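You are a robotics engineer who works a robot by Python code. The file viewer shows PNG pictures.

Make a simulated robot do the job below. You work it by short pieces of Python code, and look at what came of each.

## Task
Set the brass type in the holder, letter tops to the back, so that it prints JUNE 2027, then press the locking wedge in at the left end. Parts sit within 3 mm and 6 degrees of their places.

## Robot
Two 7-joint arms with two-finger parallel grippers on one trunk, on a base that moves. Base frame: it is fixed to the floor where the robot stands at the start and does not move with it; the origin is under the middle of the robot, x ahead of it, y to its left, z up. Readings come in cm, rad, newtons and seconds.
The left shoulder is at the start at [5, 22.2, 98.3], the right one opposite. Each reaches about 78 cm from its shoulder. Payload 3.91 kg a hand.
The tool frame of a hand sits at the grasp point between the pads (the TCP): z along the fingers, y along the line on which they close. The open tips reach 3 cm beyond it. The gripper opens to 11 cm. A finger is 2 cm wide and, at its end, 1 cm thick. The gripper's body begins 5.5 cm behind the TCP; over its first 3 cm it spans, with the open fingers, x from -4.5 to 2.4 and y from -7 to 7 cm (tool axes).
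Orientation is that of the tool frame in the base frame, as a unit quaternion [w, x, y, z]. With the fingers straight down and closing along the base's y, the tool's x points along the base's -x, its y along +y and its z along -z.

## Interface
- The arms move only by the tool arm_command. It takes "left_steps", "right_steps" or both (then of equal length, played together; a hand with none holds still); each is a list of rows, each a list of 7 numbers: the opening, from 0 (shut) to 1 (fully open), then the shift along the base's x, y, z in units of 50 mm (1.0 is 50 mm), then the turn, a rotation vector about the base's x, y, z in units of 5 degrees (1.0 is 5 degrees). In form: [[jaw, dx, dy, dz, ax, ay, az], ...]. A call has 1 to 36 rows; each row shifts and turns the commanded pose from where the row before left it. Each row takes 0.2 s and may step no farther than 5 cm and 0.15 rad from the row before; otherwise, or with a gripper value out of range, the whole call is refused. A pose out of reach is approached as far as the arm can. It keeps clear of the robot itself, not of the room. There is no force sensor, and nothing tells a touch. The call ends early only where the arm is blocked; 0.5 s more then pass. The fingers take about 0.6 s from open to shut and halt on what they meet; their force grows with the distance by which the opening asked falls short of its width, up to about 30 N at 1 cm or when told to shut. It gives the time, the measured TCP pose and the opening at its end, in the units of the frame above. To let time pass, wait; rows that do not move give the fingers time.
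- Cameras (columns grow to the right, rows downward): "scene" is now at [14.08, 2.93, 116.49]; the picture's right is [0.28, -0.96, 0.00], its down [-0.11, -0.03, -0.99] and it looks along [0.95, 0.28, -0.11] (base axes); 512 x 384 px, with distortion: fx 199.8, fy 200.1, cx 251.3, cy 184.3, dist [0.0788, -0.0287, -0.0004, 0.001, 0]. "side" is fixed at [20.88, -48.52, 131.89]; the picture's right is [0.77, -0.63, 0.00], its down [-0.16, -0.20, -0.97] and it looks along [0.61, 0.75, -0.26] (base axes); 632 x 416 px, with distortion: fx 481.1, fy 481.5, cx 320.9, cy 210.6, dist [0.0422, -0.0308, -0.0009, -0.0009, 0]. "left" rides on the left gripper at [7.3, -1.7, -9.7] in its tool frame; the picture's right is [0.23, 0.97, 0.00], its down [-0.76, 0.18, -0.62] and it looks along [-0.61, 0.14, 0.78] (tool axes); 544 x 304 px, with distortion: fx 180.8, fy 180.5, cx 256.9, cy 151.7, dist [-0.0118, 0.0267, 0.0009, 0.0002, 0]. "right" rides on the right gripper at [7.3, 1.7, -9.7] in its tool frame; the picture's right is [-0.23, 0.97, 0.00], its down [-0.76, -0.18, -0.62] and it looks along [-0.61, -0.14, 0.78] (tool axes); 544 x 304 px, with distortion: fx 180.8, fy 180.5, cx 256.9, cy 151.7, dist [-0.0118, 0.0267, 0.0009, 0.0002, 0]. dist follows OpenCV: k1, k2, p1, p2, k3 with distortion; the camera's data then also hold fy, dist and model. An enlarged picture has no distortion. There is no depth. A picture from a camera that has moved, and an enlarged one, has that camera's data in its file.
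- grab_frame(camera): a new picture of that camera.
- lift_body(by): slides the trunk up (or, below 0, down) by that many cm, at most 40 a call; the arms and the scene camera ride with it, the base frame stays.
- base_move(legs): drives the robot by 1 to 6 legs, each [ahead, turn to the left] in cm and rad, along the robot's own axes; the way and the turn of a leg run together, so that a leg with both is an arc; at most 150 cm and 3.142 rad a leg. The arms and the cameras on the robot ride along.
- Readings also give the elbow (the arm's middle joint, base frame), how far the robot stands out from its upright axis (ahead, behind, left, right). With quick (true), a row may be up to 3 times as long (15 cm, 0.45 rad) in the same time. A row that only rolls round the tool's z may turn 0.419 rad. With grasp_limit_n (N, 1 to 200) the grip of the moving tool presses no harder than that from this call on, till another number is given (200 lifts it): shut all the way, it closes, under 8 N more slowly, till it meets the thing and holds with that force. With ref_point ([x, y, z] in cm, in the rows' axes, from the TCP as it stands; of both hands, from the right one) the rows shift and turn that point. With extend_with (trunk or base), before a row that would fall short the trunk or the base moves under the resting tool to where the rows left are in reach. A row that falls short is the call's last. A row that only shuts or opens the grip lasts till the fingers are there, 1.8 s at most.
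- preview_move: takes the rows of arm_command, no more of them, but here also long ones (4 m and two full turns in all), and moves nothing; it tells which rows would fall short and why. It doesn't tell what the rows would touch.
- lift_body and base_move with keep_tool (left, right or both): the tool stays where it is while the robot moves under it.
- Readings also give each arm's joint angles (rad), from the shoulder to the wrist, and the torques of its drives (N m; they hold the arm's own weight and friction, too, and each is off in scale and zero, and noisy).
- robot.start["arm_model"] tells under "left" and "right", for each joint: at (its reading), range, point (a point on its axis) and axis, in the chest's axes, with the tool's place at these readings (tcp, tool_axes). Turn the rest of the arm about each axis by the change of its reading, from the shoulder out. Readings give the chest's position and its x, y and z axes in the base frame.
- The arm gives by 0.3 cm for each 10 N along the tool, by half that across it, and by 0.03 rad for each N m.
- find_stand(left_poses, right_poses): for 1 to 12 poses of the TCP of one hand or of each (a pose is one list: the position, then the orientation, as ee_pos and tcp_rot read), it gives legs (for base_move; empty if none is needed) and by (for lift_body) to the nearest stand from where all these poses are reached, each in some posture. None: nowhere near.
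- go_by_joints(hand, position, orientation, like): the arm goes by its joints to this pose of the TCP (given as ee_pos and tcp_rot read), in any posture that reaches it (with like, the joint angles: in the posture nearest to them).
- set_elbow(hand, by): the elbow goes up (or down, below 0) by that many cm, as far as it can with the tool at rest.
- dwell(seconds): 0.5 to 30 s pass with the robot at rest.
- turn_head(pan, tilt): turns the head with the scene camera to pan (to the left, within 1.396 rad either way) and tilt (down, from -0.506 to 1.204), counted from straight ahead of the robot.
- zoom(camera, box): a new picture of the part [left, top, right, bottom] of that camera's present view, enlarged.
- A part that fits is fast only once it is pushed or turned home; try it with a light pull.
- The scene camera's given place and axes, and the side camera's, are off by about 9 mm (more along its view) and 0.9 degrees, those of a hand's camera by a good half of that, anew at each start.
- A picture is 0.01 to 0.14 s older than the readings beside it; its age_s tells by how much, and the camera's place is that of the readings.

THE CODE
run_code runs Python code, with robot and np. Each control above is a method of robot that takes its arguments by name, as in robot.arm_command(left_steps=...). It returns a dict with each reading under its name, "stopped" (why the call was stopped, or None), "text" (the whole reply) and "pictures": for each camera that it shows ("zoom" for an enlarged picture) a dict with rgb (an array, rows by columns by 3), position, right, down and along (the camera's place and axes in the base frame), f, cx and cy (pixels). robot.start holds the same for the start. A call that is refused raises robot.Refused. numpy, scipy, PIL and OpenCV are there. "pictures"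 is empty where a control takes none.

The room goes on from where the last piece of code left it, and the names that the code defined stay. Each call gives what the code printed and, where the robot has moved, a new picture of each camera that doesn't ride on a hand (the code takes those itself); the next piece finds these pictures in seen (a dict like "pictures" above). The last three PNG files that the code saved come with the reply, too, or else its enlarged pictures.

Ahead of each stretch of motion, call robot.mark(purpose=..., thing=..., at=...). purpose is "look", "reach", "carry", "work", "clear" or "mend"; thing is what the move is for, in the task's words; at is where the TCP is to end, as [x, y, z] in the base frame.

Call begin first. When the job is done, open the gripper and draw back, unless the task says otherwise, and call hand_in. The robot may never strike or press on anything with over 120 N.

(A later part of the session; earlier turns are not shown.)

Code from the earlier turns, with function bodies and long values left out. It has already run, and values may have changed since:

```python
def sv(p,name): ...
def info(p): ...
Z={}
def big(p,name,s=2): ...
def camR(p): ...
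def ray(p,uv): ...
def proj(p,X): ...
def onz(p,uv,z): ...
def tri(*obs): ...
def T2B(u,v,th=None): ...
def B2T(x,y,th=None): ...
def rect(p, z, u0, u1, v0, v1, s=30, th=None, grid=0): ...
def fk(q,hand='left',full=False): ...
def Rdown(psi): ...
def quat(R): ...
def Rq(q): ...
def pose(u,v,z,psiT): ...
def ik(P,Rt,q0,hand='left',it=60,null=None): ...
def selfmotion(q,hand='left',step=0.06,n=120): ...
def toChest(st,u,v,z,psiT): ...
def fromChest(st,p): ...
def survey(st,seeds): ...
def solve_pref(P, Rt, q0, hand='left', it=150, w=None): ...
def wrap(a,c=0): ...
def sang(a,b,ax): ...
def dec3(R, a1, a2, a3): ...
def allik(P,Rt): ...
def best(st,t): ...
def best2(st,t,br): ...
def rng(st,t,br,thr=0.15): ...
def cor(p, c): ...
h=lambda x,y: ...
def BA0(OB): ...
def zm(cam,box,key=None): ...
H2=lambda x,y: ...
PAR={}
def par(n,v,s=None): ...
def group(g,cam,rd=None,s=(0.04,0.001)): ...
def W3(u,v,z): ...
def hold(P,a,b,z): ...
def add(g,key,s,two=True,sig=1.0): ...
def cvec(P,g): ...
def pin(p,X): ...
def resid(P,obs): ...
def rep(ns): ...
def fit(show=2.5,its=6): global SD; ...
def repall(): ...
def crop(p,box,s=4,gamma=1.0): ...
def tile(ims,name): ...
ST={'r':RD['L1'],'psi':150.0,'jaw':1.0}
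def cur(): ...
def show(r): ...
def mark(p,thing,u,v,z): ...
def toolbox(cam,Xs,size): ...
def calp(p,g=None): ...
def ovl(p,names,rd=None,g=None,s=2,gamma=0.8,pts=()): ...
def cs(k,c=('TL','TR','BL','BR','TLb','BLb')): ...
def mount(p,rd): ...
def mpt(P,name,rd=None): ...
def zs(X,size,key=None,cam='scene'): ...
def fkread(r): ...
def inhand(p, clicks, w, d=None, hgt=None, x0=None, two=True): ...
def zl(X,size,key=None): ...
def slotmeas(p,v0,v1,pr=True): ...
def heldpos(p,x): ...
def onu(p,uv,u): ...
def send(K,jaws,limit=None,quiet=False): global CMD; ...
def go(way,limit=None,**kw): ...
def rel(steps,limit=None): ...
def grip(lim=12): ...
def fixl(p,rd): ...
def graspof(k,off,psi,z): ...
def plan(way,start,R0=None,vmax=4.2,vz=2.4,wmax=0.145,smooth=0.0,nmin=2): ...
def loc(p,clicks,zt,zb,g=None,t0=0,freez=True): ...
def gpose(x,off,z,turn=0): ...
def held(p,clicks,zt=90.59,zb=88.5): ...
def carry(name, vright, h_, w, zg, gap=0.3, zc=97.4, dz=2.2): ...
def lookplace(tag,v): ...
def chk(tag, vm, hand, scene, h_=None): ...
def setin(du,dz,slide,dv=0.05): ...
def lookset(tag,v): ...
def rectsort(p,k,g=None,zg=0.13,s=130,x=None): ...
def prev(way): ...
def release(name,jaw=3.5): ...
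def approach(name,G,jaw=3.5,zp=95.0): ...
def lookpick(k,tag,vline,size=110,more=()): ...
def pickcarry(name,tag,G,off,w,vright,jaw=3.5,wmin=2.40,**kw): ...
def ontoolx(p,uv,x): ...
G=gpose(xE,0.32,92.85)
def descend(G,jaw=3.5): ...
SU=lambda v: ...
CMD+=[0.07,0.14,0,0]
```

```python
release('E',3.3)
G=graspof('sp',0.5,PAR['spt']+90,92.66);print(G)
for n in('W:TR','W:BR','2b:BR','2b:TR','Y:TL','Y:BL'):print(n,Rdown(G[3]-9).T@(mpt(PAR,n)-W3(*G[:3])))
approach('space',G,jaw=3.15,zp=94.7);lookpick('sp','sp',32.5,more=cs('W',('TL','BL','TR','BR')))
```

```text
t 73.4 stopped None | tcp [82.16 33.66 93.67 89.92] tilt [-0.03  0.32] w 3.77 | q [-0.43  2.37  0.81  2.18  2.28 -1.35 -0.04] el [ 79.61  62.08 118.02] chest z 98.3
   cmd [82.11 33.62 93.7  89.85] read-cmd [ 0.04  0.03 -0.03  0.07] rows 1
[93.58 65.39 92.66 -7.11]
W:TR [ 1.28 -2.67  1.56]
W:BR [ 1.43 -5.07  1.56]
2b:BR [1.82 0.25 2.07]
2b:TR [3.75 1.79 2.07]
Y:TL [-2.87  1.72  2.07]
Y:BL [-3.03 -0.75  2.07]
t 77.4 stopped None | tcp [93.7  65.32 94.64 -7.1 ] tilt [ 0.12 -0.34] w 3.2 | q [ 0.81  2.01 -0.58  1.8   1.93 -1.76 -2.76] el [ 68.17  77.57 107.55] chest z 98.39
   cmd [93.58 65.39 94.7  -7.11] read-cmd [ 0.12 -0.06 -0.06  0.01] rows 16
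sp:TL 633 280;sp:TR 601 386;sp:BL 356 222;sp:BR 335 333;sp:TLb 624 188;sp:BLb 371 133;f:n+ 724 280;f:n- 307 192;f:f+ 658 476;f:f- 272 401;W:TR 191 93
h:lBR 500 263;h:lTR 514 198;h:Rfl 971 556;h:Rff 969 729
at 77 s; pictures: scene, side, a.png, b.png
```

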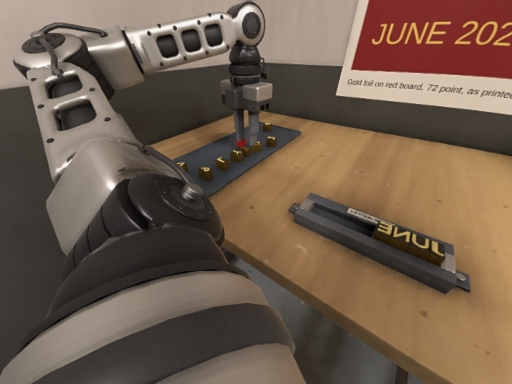

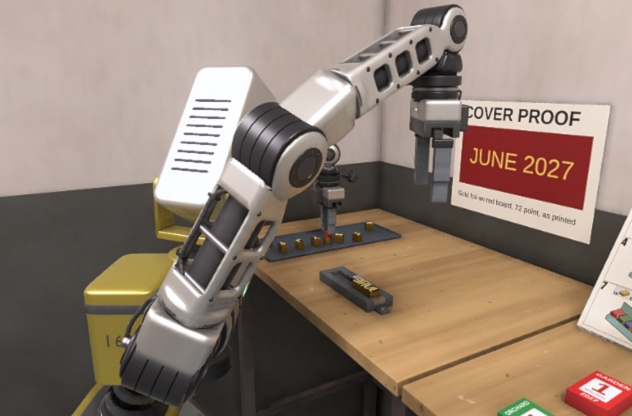

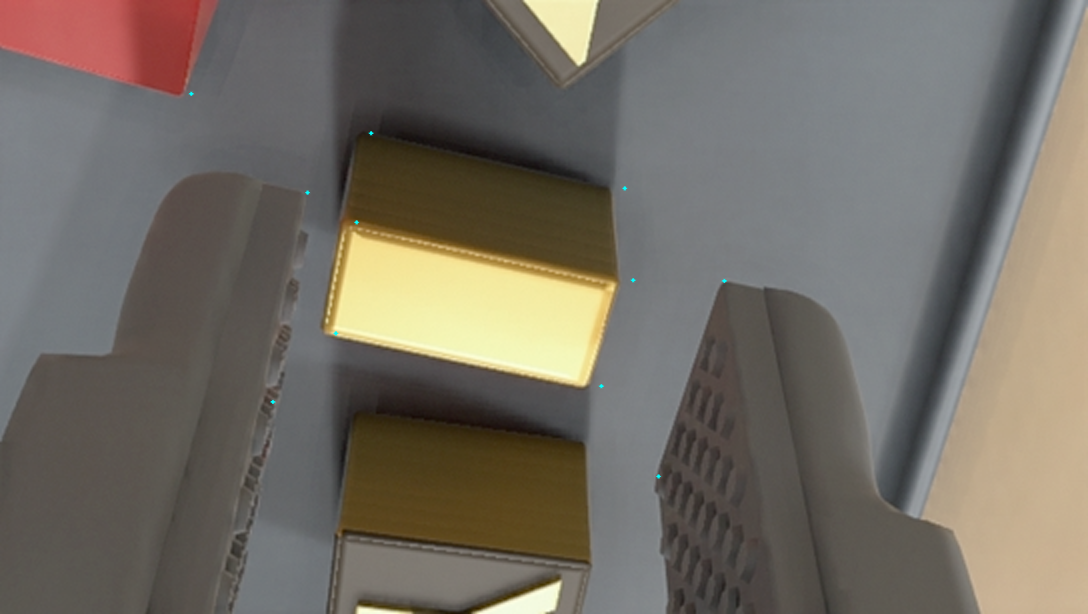

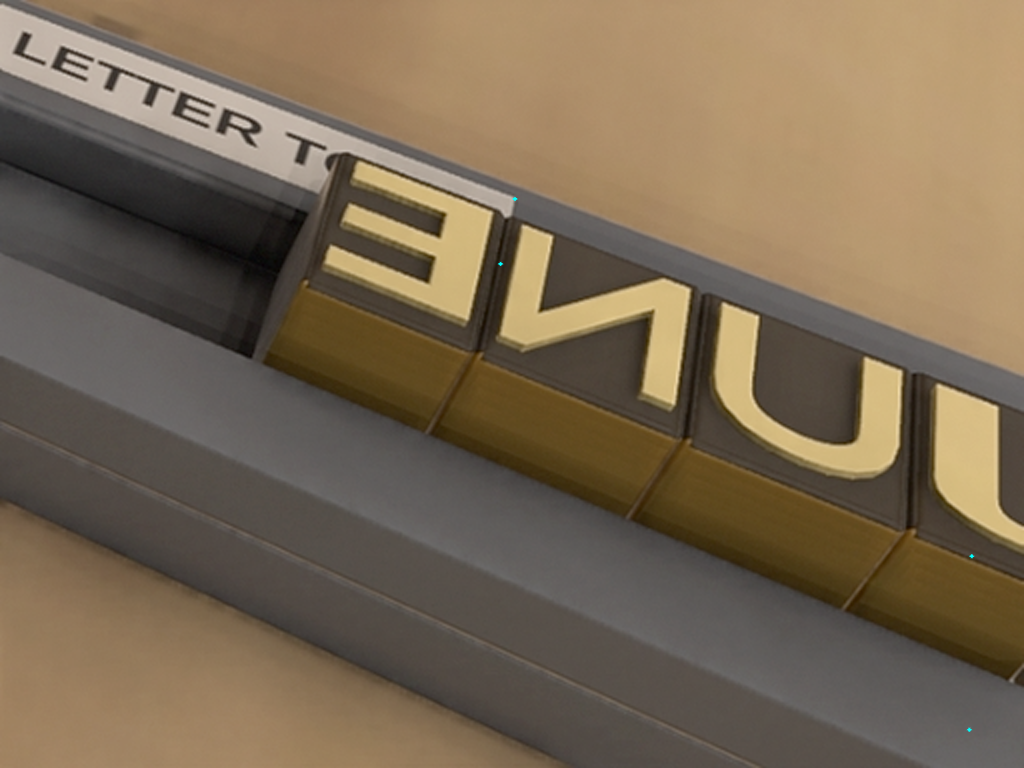

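```python
x=loc(Z['usp'],'TL 340 152;TR 507 216;BL 303 284;BR 474 355;TLb 274 273',91.33,89.24,'S1');print('E faces',x[1]-x[3]/2,x[1]+x[3]/2);vE=x[1]+x[3]/2
xs=loc(Z['asp'],'TL 620 279;TR 589 388;BL 343 219;BR 322 332;TLb 610 187;BLb 359 133',90.29,88.5,t0=-97)
off=np.array([xs[0]-PAR['spu'],xs[1]-PAR['spv']]);CMD[:2]-=off;xs[:2]-=off
G=gpose(xs,0.5,92.66);print(G,CMD)
pickcarry('space','sp',G,0.5,1.17,vE,jaw=3.15)
```

```text
u 82.095 v 33.518 t 0.22 w 1.709 d 2.478 dz 0.001 res [-0.8  0.  -1.1 -0.7 -1.7 -0.   1.3 -0.2  2.4  1. ]
E faces 32.663291789279675 34.372189119664945
u 93.072 v 65.565 t -97.33 w 1.148 d 2.469 dz -0.005 res [-0.2  0.  -1.  -0.9  0.   0.8  0.   0.6  1.5  0.4 -0.3 -0.9]
[93.58 65.38 92.66 -7.33] [93.6  65.27 94.7  -7.11]
t 78.5 stopped None | tcp [93.52 65.48 92.59 -7.1 ] tilt [ 0.12 -0.34] w 3.2 | q [ 0.84  2.02 -0.68  1.84  1.92 -1.69 -2.76] el [ 67.7   77.43 107.45] chest z 98.39
   cmd [93.58 65.38 92.66 -7.33] read-cmd [-0.06  0.09 -0.07  0.23] rows 4
t 79.3 stopped None | tcp [93.52 65.48 92.59 -6.98] tilt [ 0.12 -0.23] w 2.48 | q [ 0.84  2.02 -0.68  1.84  1.92 -1.69 -2.76] el [ 67.7   77.43 107.45] chest z 98.39
   cmd [93.58 65.38 92.66 -7.33] read-cmd [-0.06  0.09 -0.07  0.34] rows 1
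f:n+ 703 162;f:n- 308 78;f:f+ 627 400;f:f- 261 330
t 83.0 stopped None | tcp [82.12 36.03 94.8  90.24] tilt [-0.2   0.47] w 2.48 | q [-0.23  2.38  0.63  2.2   2.37 -1.32 -0.16] el [ 76.32  63.49 119.66] chest z 98.26
   cmd [82.11 35.91 94.86 89.85] read-cmd [ 0.02  0.12 -0.06  0.39] rows 16
h:lBR 559 600;h:lBL 685 217;h:lTL 786 241
h:lBR 808 442;h:lTR 822 378;h:lBL 288 241;h:lTL 315 188
  edge u 79.100 slope 0.24 deg, n 46/46
  edge u 85.481 slope 0.17 deg, n 41/62
slot u 82.05519494338701 width 6.381433963085685 yaw -0.20108390348083954
at 83 s; pictures: scene, side, c.png, a.png, b.png
```

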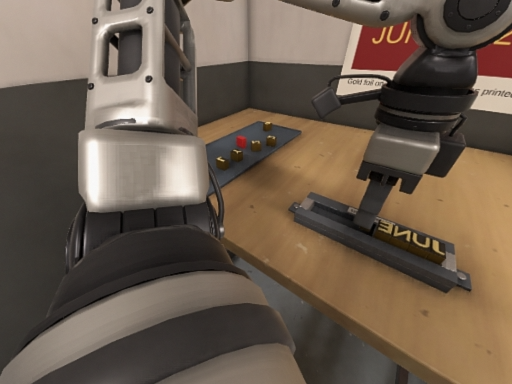

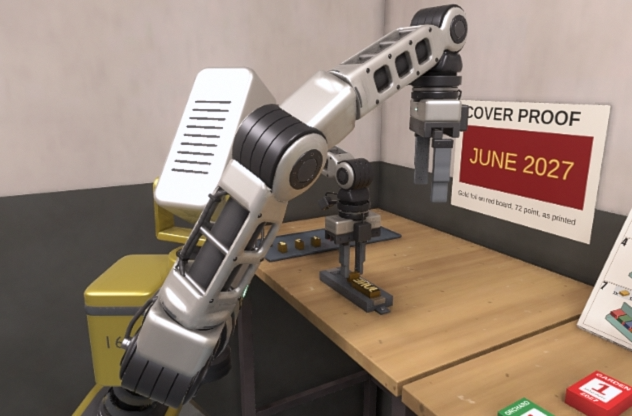

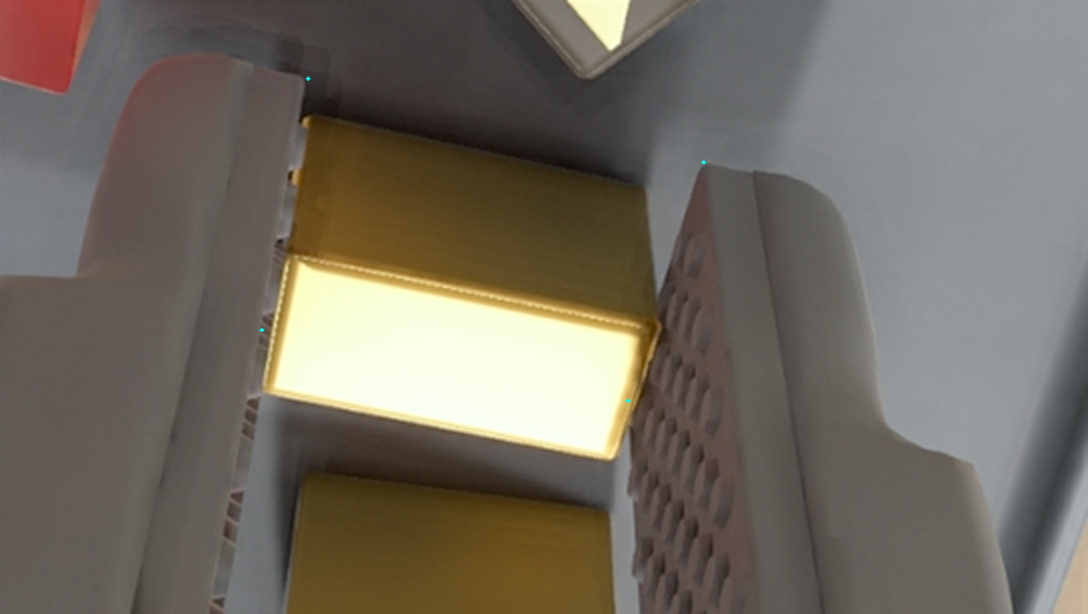

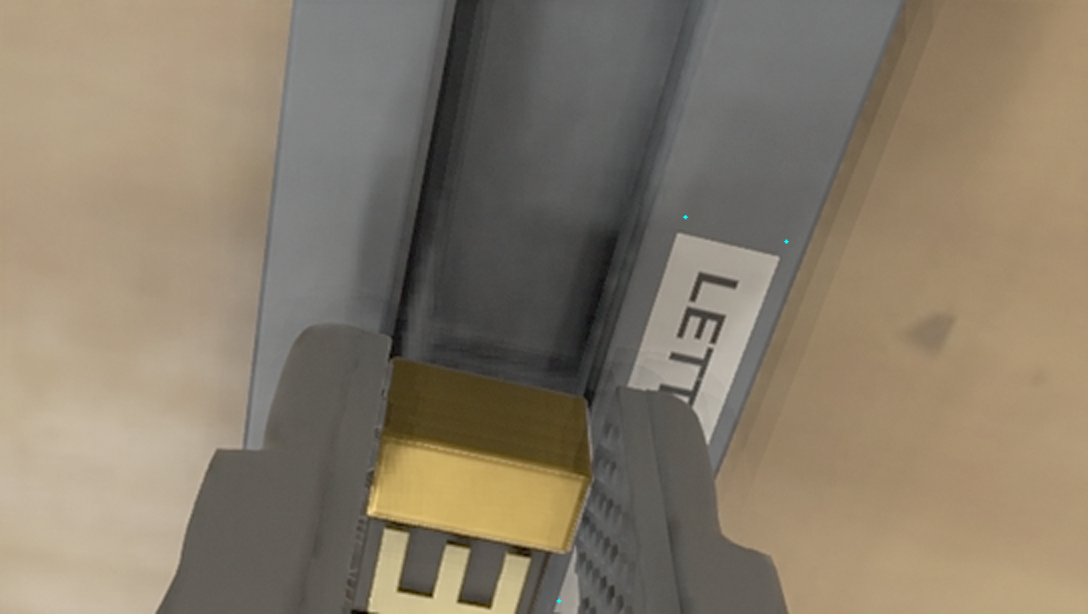

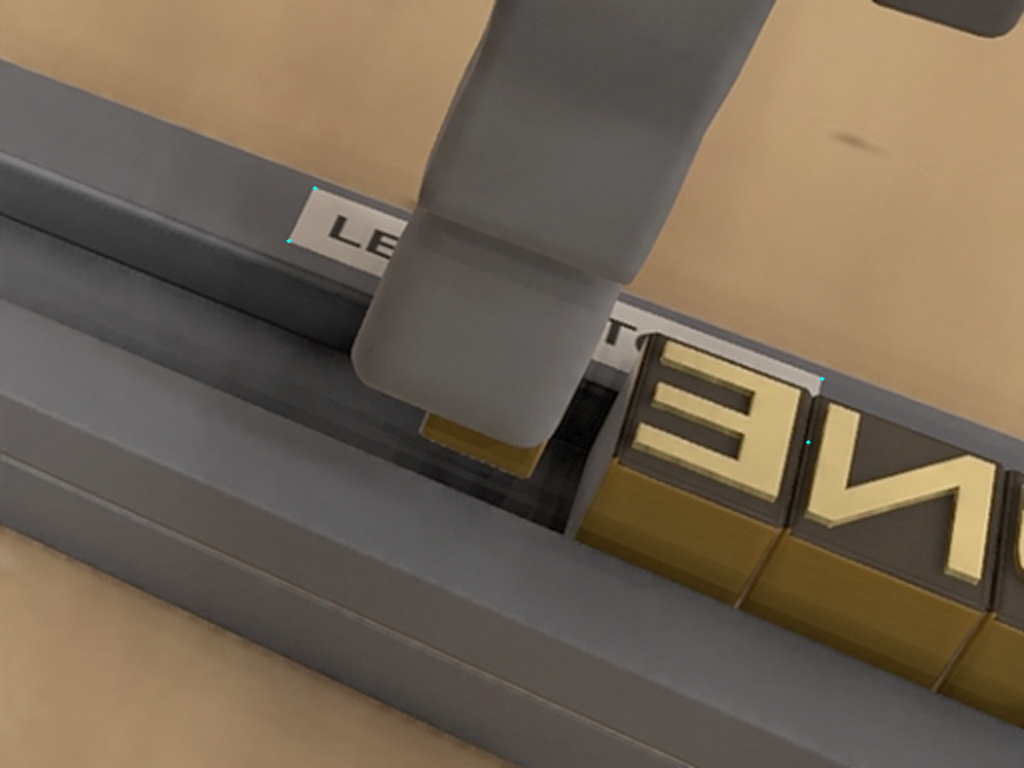

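```python
du=chk('sp',36,[(394,357),(585,399)],dict(FLb=(418,434),FRb=(527,479)))
print('E now',onu(calp(Z['ssp'],'S1'),H2(615,461),82.09-1.23))
print('label left end',B2T(*onz(calp(Z['psp']),H2(679,232),90.2)[:2]),PAR['hv']+PAR['lv1'])
p=Z['gsp'];print(inhand(p,'TL 662 323;TR 613 462;BL 288 252;BR 262 391;TLb 644 186;BLb 307 114',1.15,2.47,1.79))
p=Z['psp'];print(inhand(p,'TL 592 476;TR 568 555;BL 383 436;BR 366 515;TLb 585 399;BLb 394 357',1.15,2.47,1.79))
```

```text
slot u 82.055; sort edge [80.86 35.95] [83.33 35.93] off centre 0.038 dzc -0.00
   FLb [80.91 36.21 90.56]
   FRb [80.91 35.02 90.56]
E now [80.86 34.34 91.35]
label left end [83.91 38.18] 38.386577817029575
in hand [-0.53 -0.    2.41] turn [0.82 0.59 0.51] sd [0.03 0.01 0.04] res [-1.4  0.8  0.9 -1.5  0.3 -1.1 -1.2  1.2  1.   0.   0.4  0.6]
[-0.53 -0.    2.41  0.01  0.01  0.01]
in hand [-0.55 -0.    2.45] turn [0.24 0.59 0.2 ] sd [0.05 0.01 0.07] res [ 0.3  0.5 -0.4 -0.8 -0.7 -0.8  0.2  0.4  0.6 -0.2  0.1  0.9]
[-0.55 -0.    2.45  0.    0.01  0.  ]
at 83 s; pictures: none, as the robot has not moved
```

```python
CMD+=[0.04,0.2,0,0]
r=setin(-0.04,1.35,0.71,dv=-0.3);lookset('sp',CMD[1])
```

```text
t 84.4 stopped None | tcp [82.18 35.48 93.5  90.24] tilt [-0.13  0.56] w 2.48 | q [-0.31  2.37  0.68  2.21  2.31 -1.31 -0.1 ] el [ 77.96  62.97 118.93] chest z 98.26
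   cmd [82.11 35.4  93.51 89.85] read-cmd [ 0.07  0.09 -0.01  0.39] rows 6
h:lBR 601 588;h:lTR 710 608;h:lBL 776 77;h:lTL 912 110
h:lBR 777 397;h:lTR 791 333;h:lBL 257 195;h:lTL 283 142
at 84 s; pictures: scene, side, a.png, b.png
```

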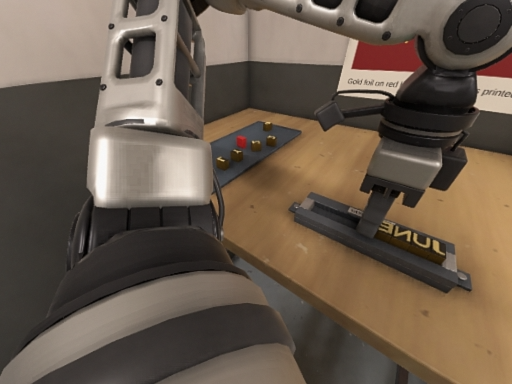

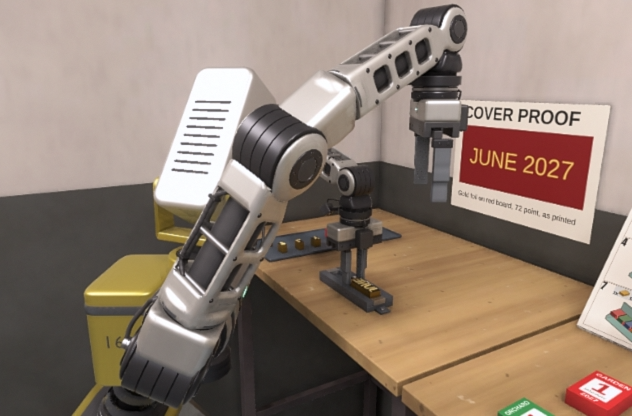

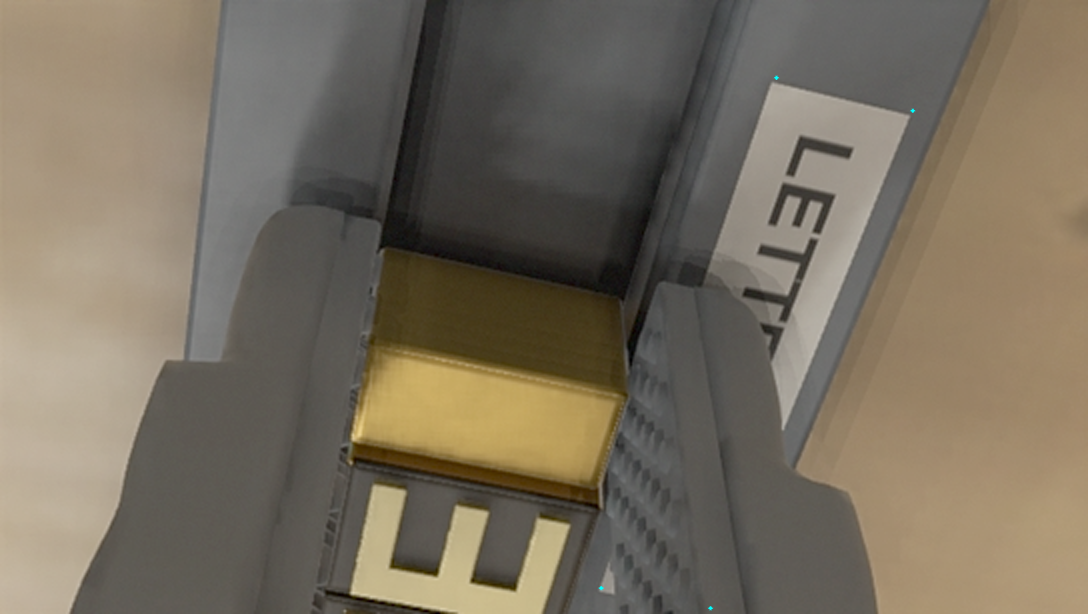

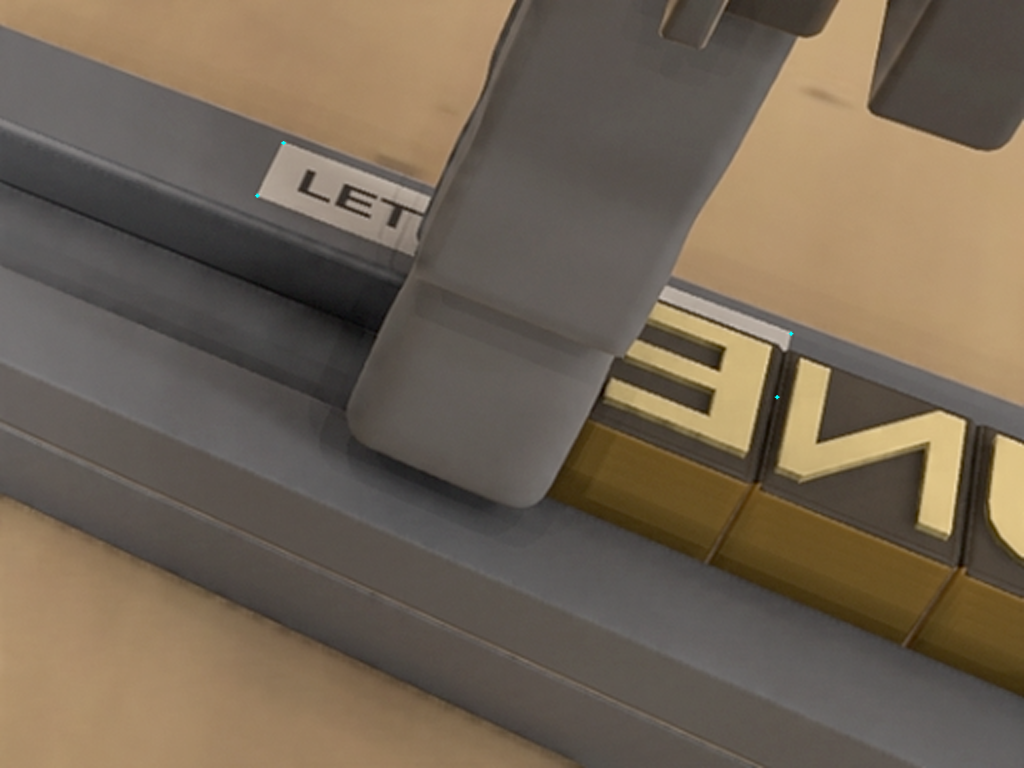

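```python
release('space',3.5)
G=graspof('2a',0.32,PAR['2at']+90,92.85);print(G)
approach('2',G,jaw=3.5,zp=94.9);lookpick('2a','2a',34)
```

```text
t 85.0 stopped None | tcp [82.08 35.37 93.53 90.24] tilt [0.22 0.26] w 3.5 | q [-0.31  2.37  0.68  2.22  2.31 -1.3  -0.1 ] el [ 77.96  62.97 118.93] chest z 98.26
   cmd [82.11 35.4  93.51 89.85] read-cmd [-0.03 -0.03  0.02  0.39] rows 1
[102.04  62.89  92.85  10.06]
t 88.3 stopped None | tcp [102.04  63.03  94.95  10.38] tilt [ 0.13 -0.09] w 3.5 | q [-0.18  1.72  0.55  1.47  1.68 -1.94 -2.46] el [ 77.65  74.02 103.02] chest z 98.12
   cmd [102.04  62.89  94.9   10.06] read-cmd [-0.    0.13  0.05  0.31] rows 14
2a:TL 635 250;2a:TR 591 392;2a:BL 354 189;2a:BR 325 339;2a:TLb 624 145;2a:BLb 370 88;f:n+ 732 284;f:n- 278 188;f:f+ 665 479;f:f- 244 398
h:lBR 646 324;h:lTR 660 259;h:lBL 116 120;h:lTL 142 66
at 88 s; pictures: scene, side, a.png, b.png
```

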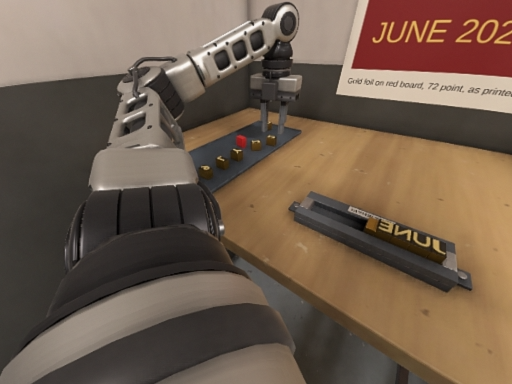

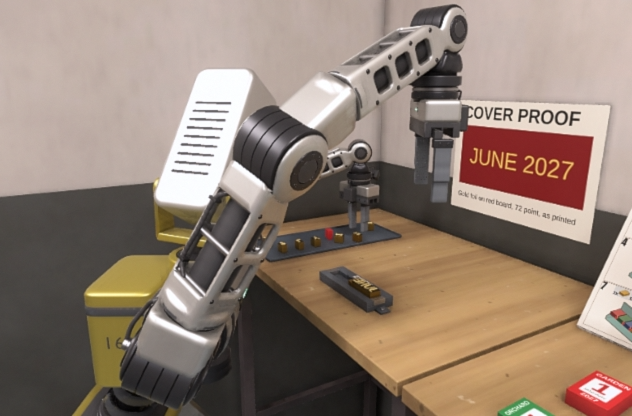

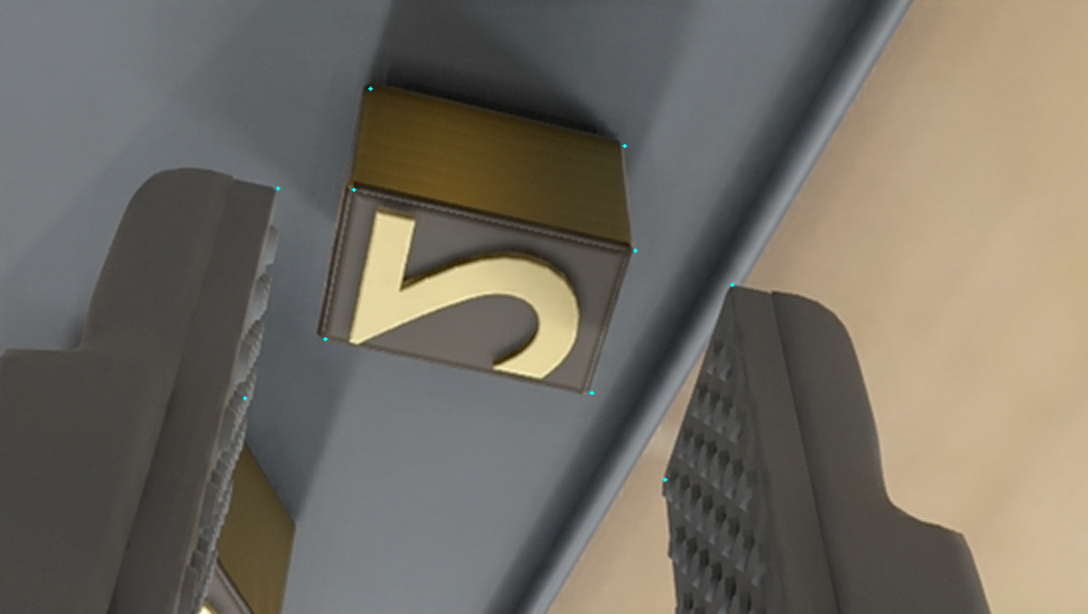

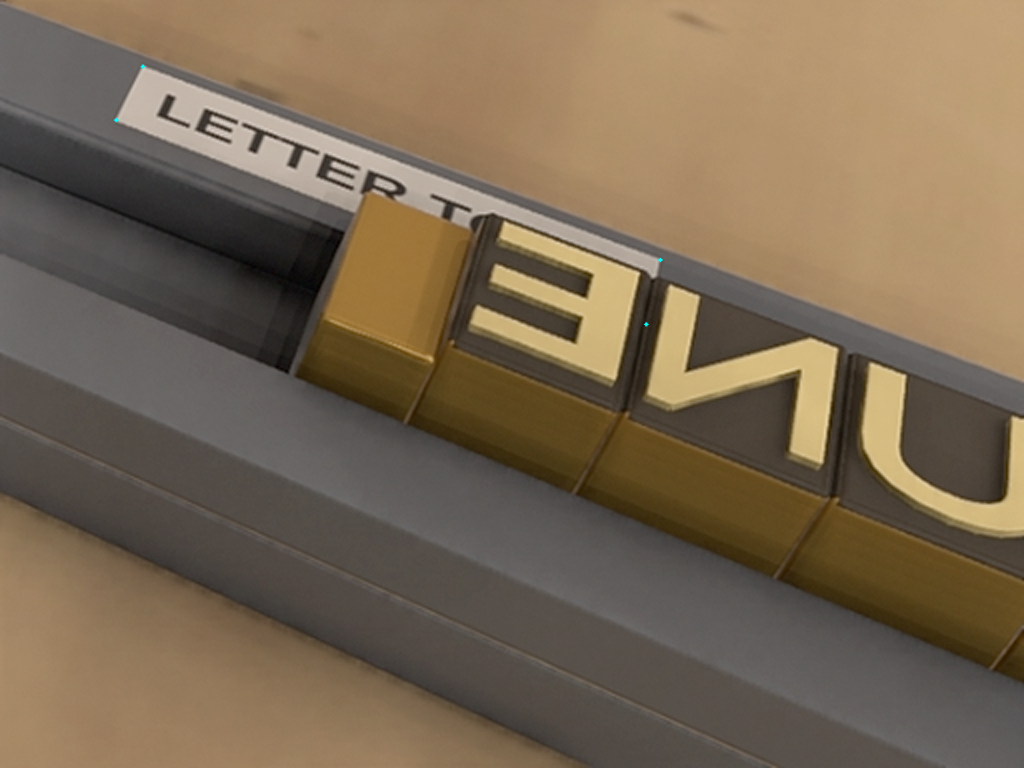

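```python
x=loc(Z['u2a'],'TL 366 192;TR 476 231;BL 320 320;BR 435 364;TLb 315 293',91.03,89.24,'S1');print('sp faces',x[1]-x[3]/2,x[1]+x[3]/2);vS=x[1]+x[3]/2
def rebase(k,x):
    off=np.array([x[0]-PAR[k+'u'],x[1]-PAR[k+'v']]);CMD[:2]-=off;x[:2]-=off
x2=loc(Z['a2a'],'TL 632 245;TR 586 393;BL 348 184;BR 317 337;TLb 622 143;BLb 366 85',90.59,88.5,t0=-80);rebase('2a',x2)
G=gpose(x2,0.32,92.85);print(G,CMD)
pickcarry('2','2a',G,0.32,1.57,vS-0.05)
```

```text
u 82.053 v 34.966 t 0.23 w 1.187 d 2.515 dz -0.000 res [-0.8 -1.2 -0.9  0.3 -0.  -1.   0.4  0.7  1.3  1.2]
sp faces 34.372182075044584 35.55935724613429
u 101.717 v 62.885 t -80.22 w 1.537 d 2.489 dz -0.010 res [-0.2  1.   0.3 -0.1 -0.  -0.1  0.7  0.3 -0.3 -0.3 -0.5 -0.9]
[102.04  62.89  92.85   9.78] [102.04  62.85  94.9   10.06]
t 89.3 stopped None | tcp [102.06  62.92  92.86   9.8 ] tilt [ 0.36 -0.06] w 3.5 | q [-0.18  1.67  0.53  1.51  1.65 -1.92 -2.46] el [ 77.23  74.09 101.83] chest z 98.12
   cmd [102.04  62.89  92.85   9.78] read-cmd [0.03 0.03 0.01 0.02] rows 4
t 90.4 stopped None | tcp [102.07  62.91  92.86   9.8 ] tilt [ 0.36 -0.06] w 2.49 | q [-0.18  1.67  0.53  1.51  1.65 -1.92 -2.46] el [ 77.23  74.09 101.83] chest z 98.12
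   cmd [102.04  62.89  92.85   9.78] read-cmd [0.03 0.02 0.01 0.02] rows 1
f:n+ 715 192;f:n- 318 108;f:f+ 640 430;f:f- 272 359
t 93.6 stopped None | tcp [82.04 37.13 95.01 90.24] tilt [-0.17  0.15] w 2.48 | q [-0.26  2.29  0.68  2.22  2.32 -1.39 -0.12] el [ 77.12  65.11 117.67] chest z 98.32
   cmd [82.11 37.06 95.05 89.85] read-cmd [-0.07  0.07 -0.04  0.39] rows 14
h:lBL 662 301;h:lTL 758 323
h:lBR 919 480;h:lTR 933 416;h:lBL 401 279;h:lTL 427 226;h:Lbi 11 147
  edge u 79.112 slope 0.06 deg, n 45/45
  edge u 85.498 slope 0.11 deg, n 35/62
slot u 82.07612070964578 width 6.385446378947885 yaw -0.0852830105886705
at 94 s; pictures: scene, side, c.png, a.png, b.png
```

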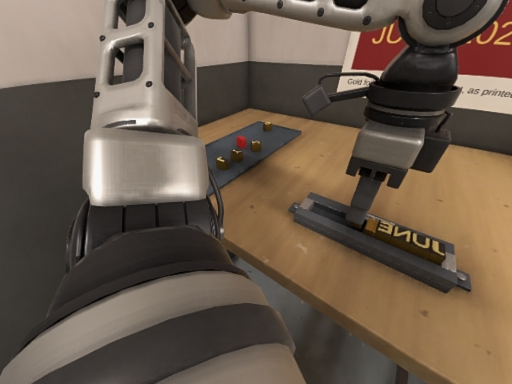

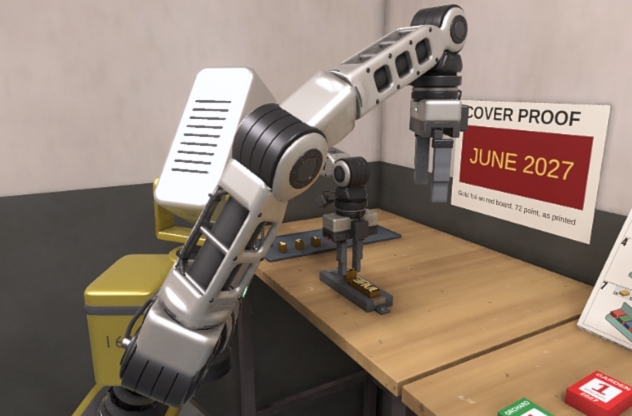

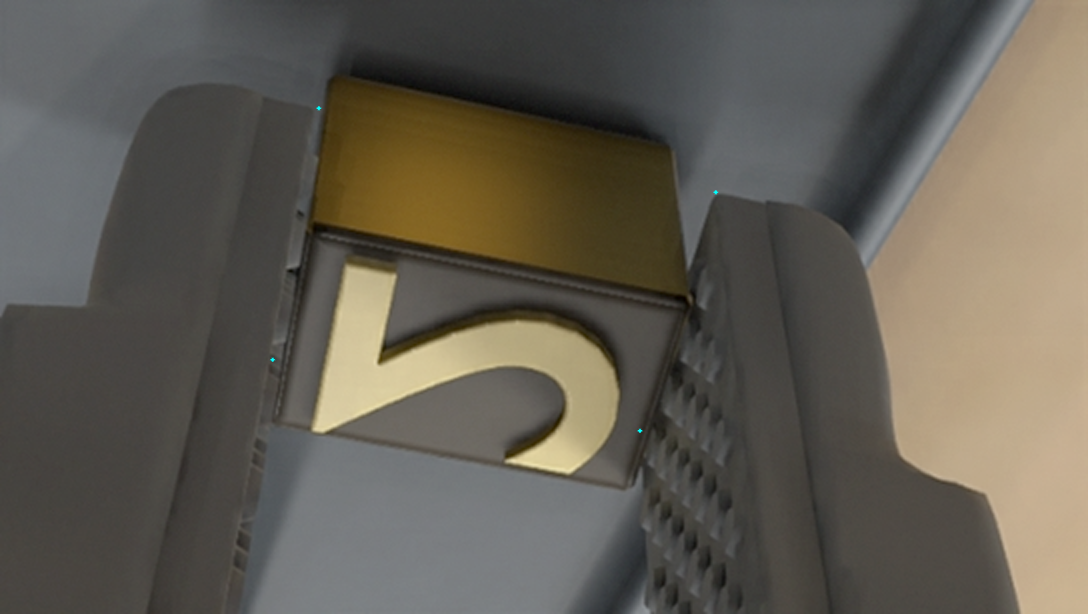

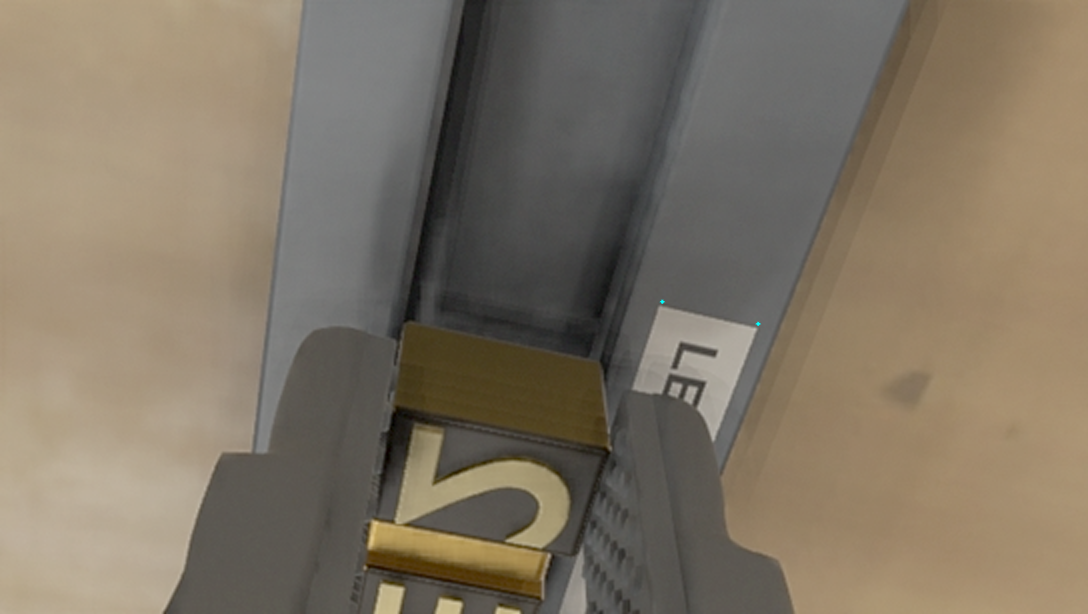

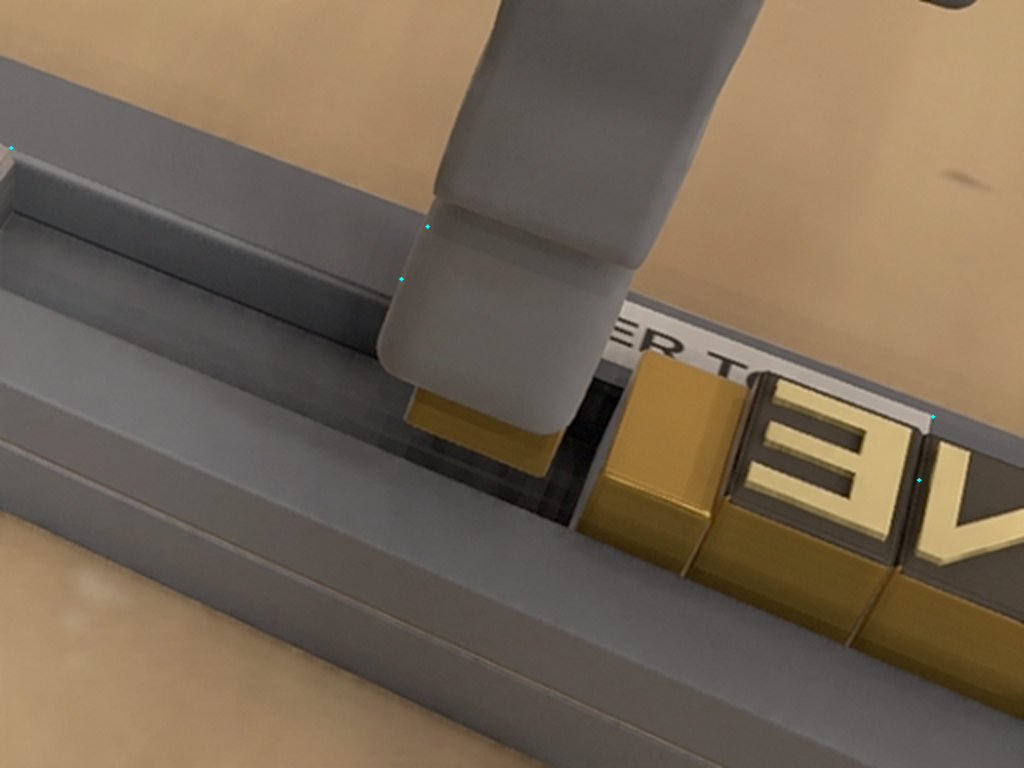

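```python
du=chk('2a',37.1,[(406,321),(600,362)],dict(FLb=(403,420),FRb=(544,478)))
print('sp now',onu(calp(Z['s2a'],'S1'),H2(603,472),82.06-1.24))
print('label left end',B2T(*onz(calp(Z['p2a']),H2(662,305),90.2)[:2]),PAR['hv']+PAR['lv1'])
```

```text
slot u 82.076; sort edge [80.83 37.56] [83.32 37.57] off centre -0.001 dzc -0.01
   FLb [80.87 37.65 90.58]
   FRb [80.87 36.05 90.59]
sp now [80.82 35.54 91.06]
label left end [83.94 38.33] 38.386577817029575
at 94 s; pictures: none, as the robot has not moved
```

```python
CMD+=[0.03,0.06,0,0]
r=setin(0.0,1.37,0.53,dv=-0.2);lookset('2a',CMD[1])
```

```text
t 95.0 stopped None | tcp [82.18 36.65 93.6  90.24] tilt [-0.34  0.14] w 2.48 | q [-0.29  2.31  0.67  2.24  2.29 -1.34 -0.11] el [ 77.77  64.77 117.84] chest z 98.32
   cmd [82.14 36.59 93.68 89.85] read-cmd [ 0.04  0.05 -0.08  0.39] rows 6
h:lBL 739 211;h:lTL 868 241
h:lBR 890 439;h:lTR 904 375;h:lBL 364 235;h:lTL 390 182
at 95 s; pictures: scene, side, a.png, b.png
```

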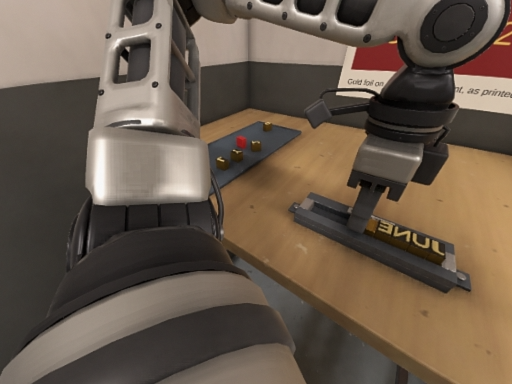

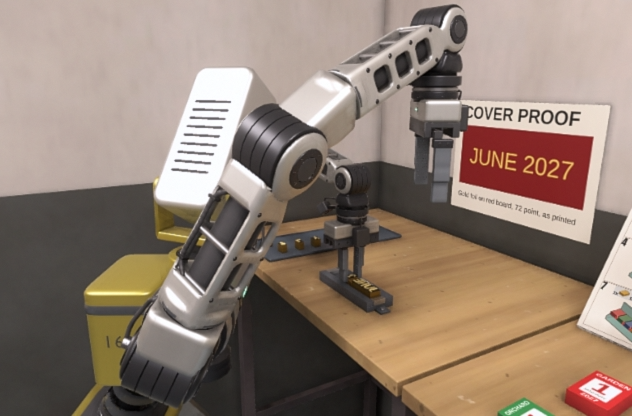

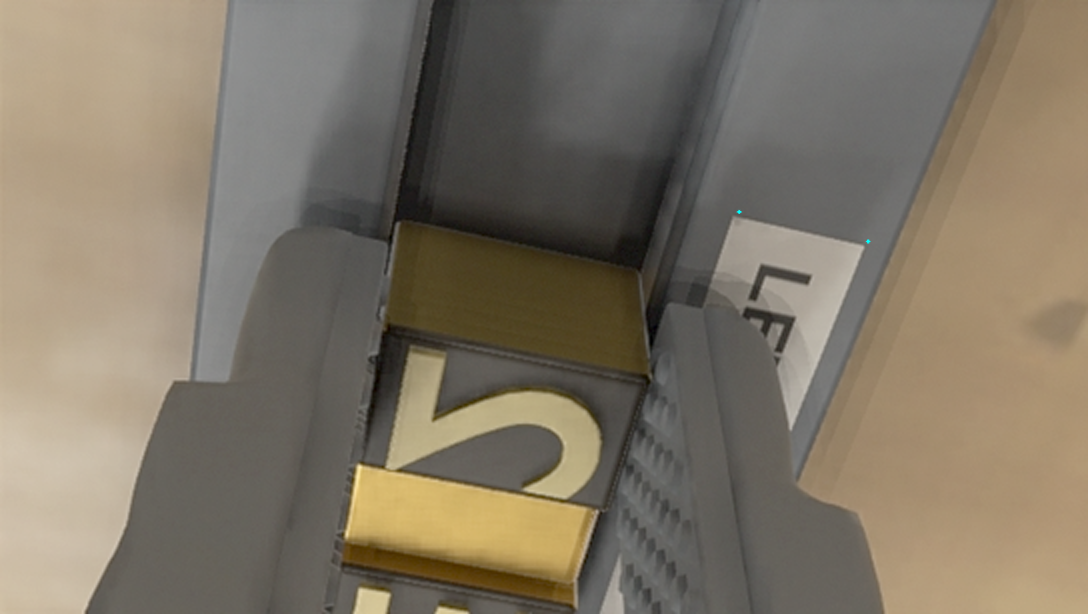

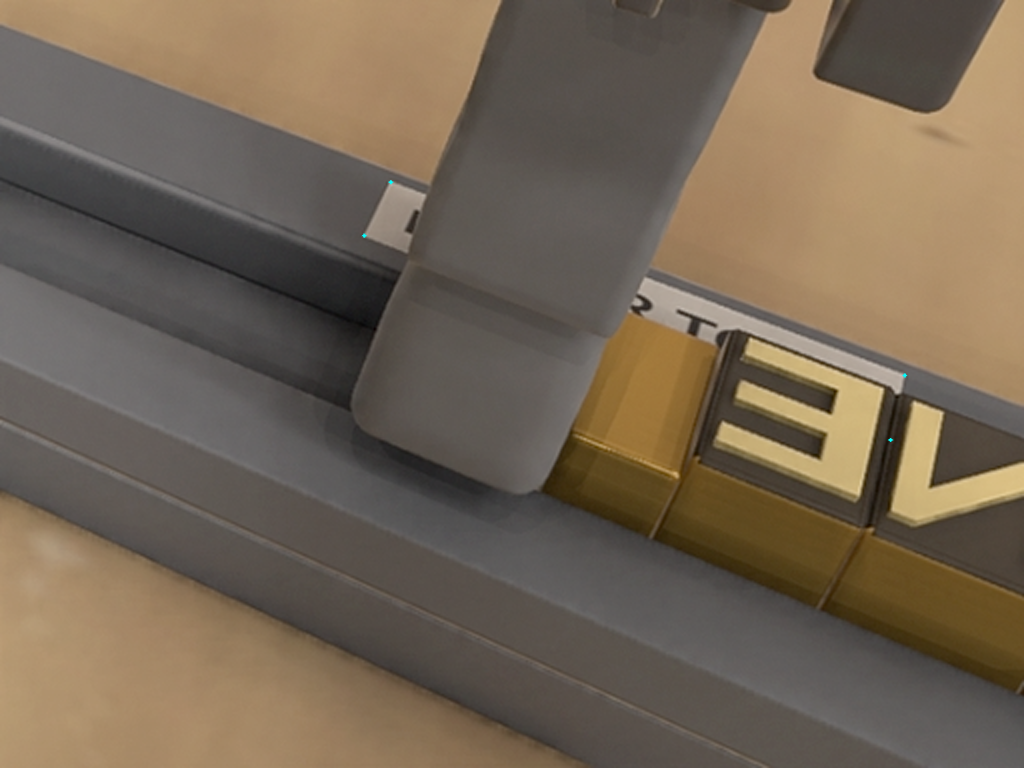

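```python
def approach(name,G,jaw=3.5,zp=94.9,vmax=3.2):
    mark('reach',name if 'wedge' in name else 'type '+name,*G[:3])
    d=np.array([G[0]-CMD[0],G[1]-CMD[1]]);d/=np.linalg.norm(d);dp=np.clip(G[3]-CMD[3],-3,3)*0.5
    return go([(CMD[0],CMD[1],97.0,CMD[3],ST['jaw']*11),(G[0]-0.8*d[0],G[1]-0.8*d[1],97.0,G[3]-dp,jaw),(G[0],G[1],zp,G[3],jaw)],smooth=0.35,vmax=vmax)
G=graspof('0',0.32,PAR['0t']+90,92.85);print(G)
print(prev([np.r_[CMD[:2],97,CMD[3]],np.r_[G[:2],97,G[3]],G]))
release('2',3.5)
approach('0',G);lookpick('0','0',35.5)
```

```text
[111.01  70.21  92.85  73.89]
every row is in reach
t 95.7 stopped None | tcp [82.19 36.63 93.6  90.08] tilt [-0.01  0.16] w 3.5 | q [-0.29  2.31  0.67  2.24  2.29 -1.34 -0.1 ] el [ 77.45  64.55 118.2 ] chest z 98.32
   cmd [82.14 36.59 93.68 89.85] read-cmd [ 0.05  0.03 -0.08  0.23] rows 1
t 99.7 stopped None | tcp [111.1   70.23  94.96  74.25] tilt [-0.24  0.1 ] w 3.5 | q [-0.69  2.07  0.52  0.66  1.99 -1.73 -1.91] el [ 83.15  66.39 108.93] chest z 98.3
   cmd [111.01  70.21  94.9   73.89] read-cmd [0.09 0.02 0.06 0.36] rows 18
0:TL 648 273;0:TR 603 419;0:BL 366 211;0:BR 337 365;0:TLb 638 168;0:BLb 384 111;f:n+ 742 309;f:n- 288 213;f:f+ 675 504;f:f- 254 423
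h:lBR 795 382;h:lTR 809 318;h:lBL 266 178;h:lTL 293 125
at 100 s; pictures: scene, side, a.png, b.png
```

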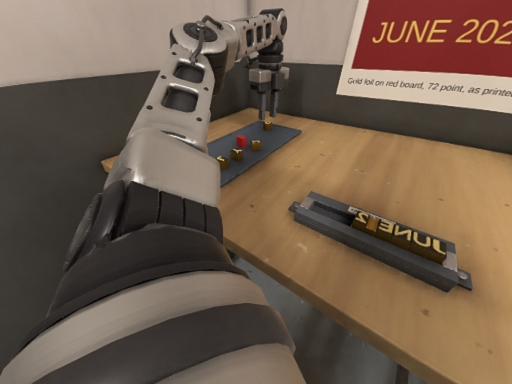

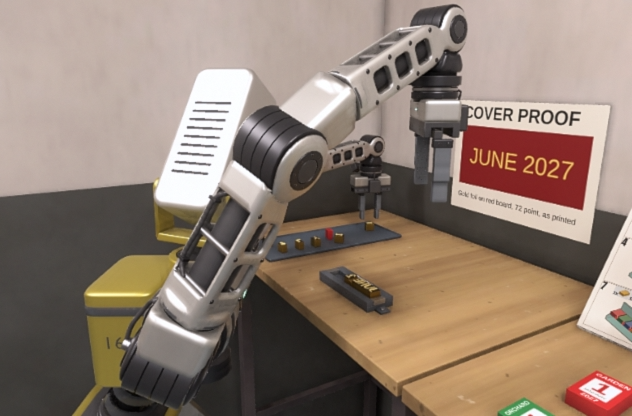

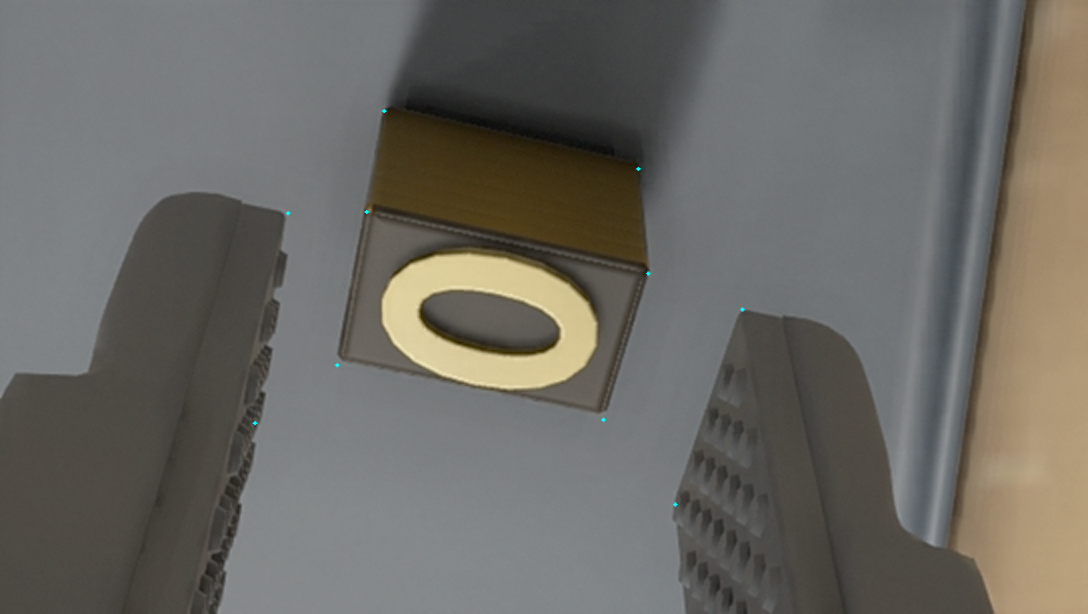

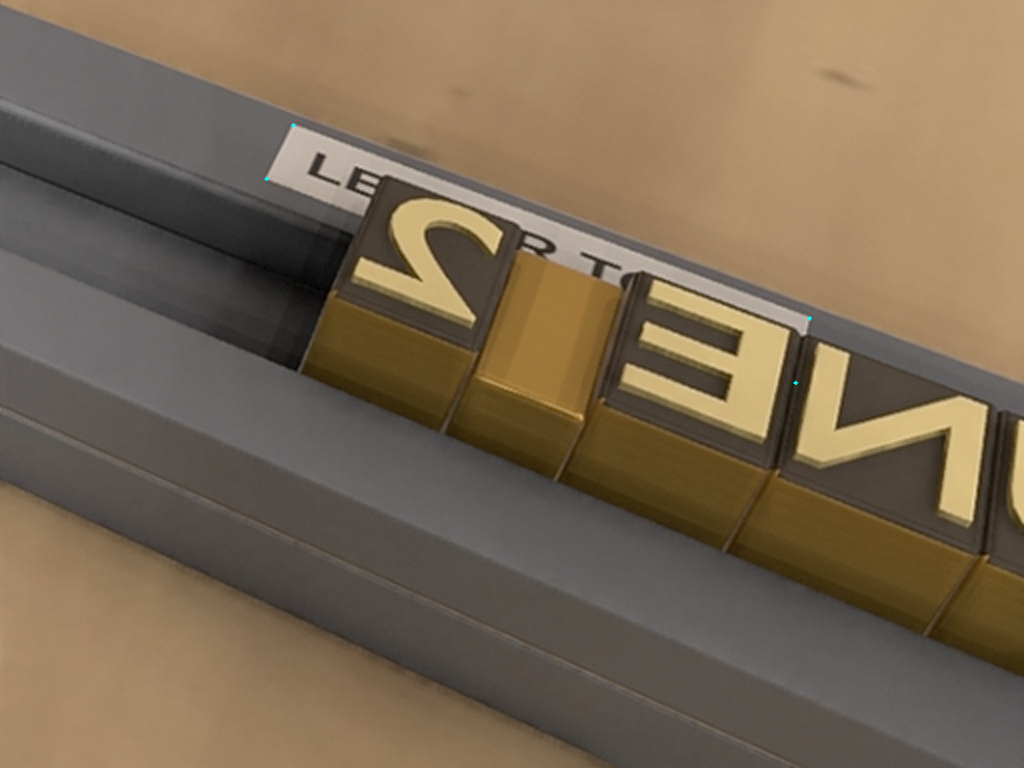

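```python
x=loc(Z['u0'],'TL 384 175;TR 521 227;BL 333 293;BR 477 353',91.33,89.24,'S1');print('2 faces',x[1]-x[3]/2,x[1]+x[3]/2);v2=x[1]+x[3]/2
x0=loc(Z['a0'],'TL 649 268;TR 605 413;BL 368 207;BR 338 359;TLb 638 165;BLb 386 108',90.59,88.5,t0=-16);rebase('0',x0)
G=gpose(x0,0.32,92.85);print(G,CMD)
pickcarry('0','0',G,0.32,1.59,v2-0.05)
```

```text
u 82.129 v 36.366 t 0.01 w 1.550 d 2.479 dz -0.000 res [-0.   0.2  0.3 -0.1 -0.3  0.6 -0.  -0.7]
2 faces 35.59119326156906 37.14104102098038
u 110.936 v 69.945 t -16.03 w 1.513 d 2.460 dz -0.009 res [-0.2  0.4 -0.2  0.1 -0.1  0.3  0.6 -0.1  0.5 -0.2 -0.6 -0.5]
[111.01  70.21  92.85  73.97] [110.99  70.17  94.9   73.89]
t 100.8 stopped None | tcp [111.13  70.22  92.8   74.25] tilt [-0.15  0.17] w 3.5 | q [-0.68  2.03  0.5   0.74  1.97 -1.68 -1.87] el [ 82.82  67.61 108.26] chest z 98.3
   cmd [111.01  70.21  92.85  73.97] read-cmd [ 0.13  0.01 -0.05  0.28] rows 4
t 102.0 stopped None | tcp [111.16  70.2   92.82  74.35] tilt [-0.15  0.17] w 2.5 | q [-0.68  2.03  0.51  0.74  1.97 -1.68 -1.87] el [ 82.57  67.74 107.81] chest z 98.3
   cmd [111.01  70.21  92.85  73.97] read-cmd [ 0.15 -0.01 -0.03  0.37] rows 1
f:n+ 740 210;f:n- 342 125;f:f+ 664 448;f:f- 295 377
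t 105.5 stopped None | tcp [82.06 38.76 95.1  89.92] tilt [0.31 0.19] w 2.5 | q [-0.15  2.28  0.58  2.25  2.33 -1.39 -0.17] el [ 75.67  67.   117.92] chest z 98.31
   cmd [82.11 38.66 95.05 89.85] read-cmd [-0.06  0.11  0.05  0.07] rows 15
h:lBL 611 408;h:lTL 702 427
h:lBL 538 332;h:lTL 564 280;h:Lbi 148 202;h:Lfi 68 310;h:Lbo 63 168;h:BL 117 101
  edge u 79.205 slope 0.05 deg, n 45/45
  edge u 85.664 slope 4.75 deg, n 56/62
slot u 82.08825420011163 width 6.384958766139669 yaw -2.400814390719156
at 105 s; pictures: scene, side, c.png, a.png, b.png
```

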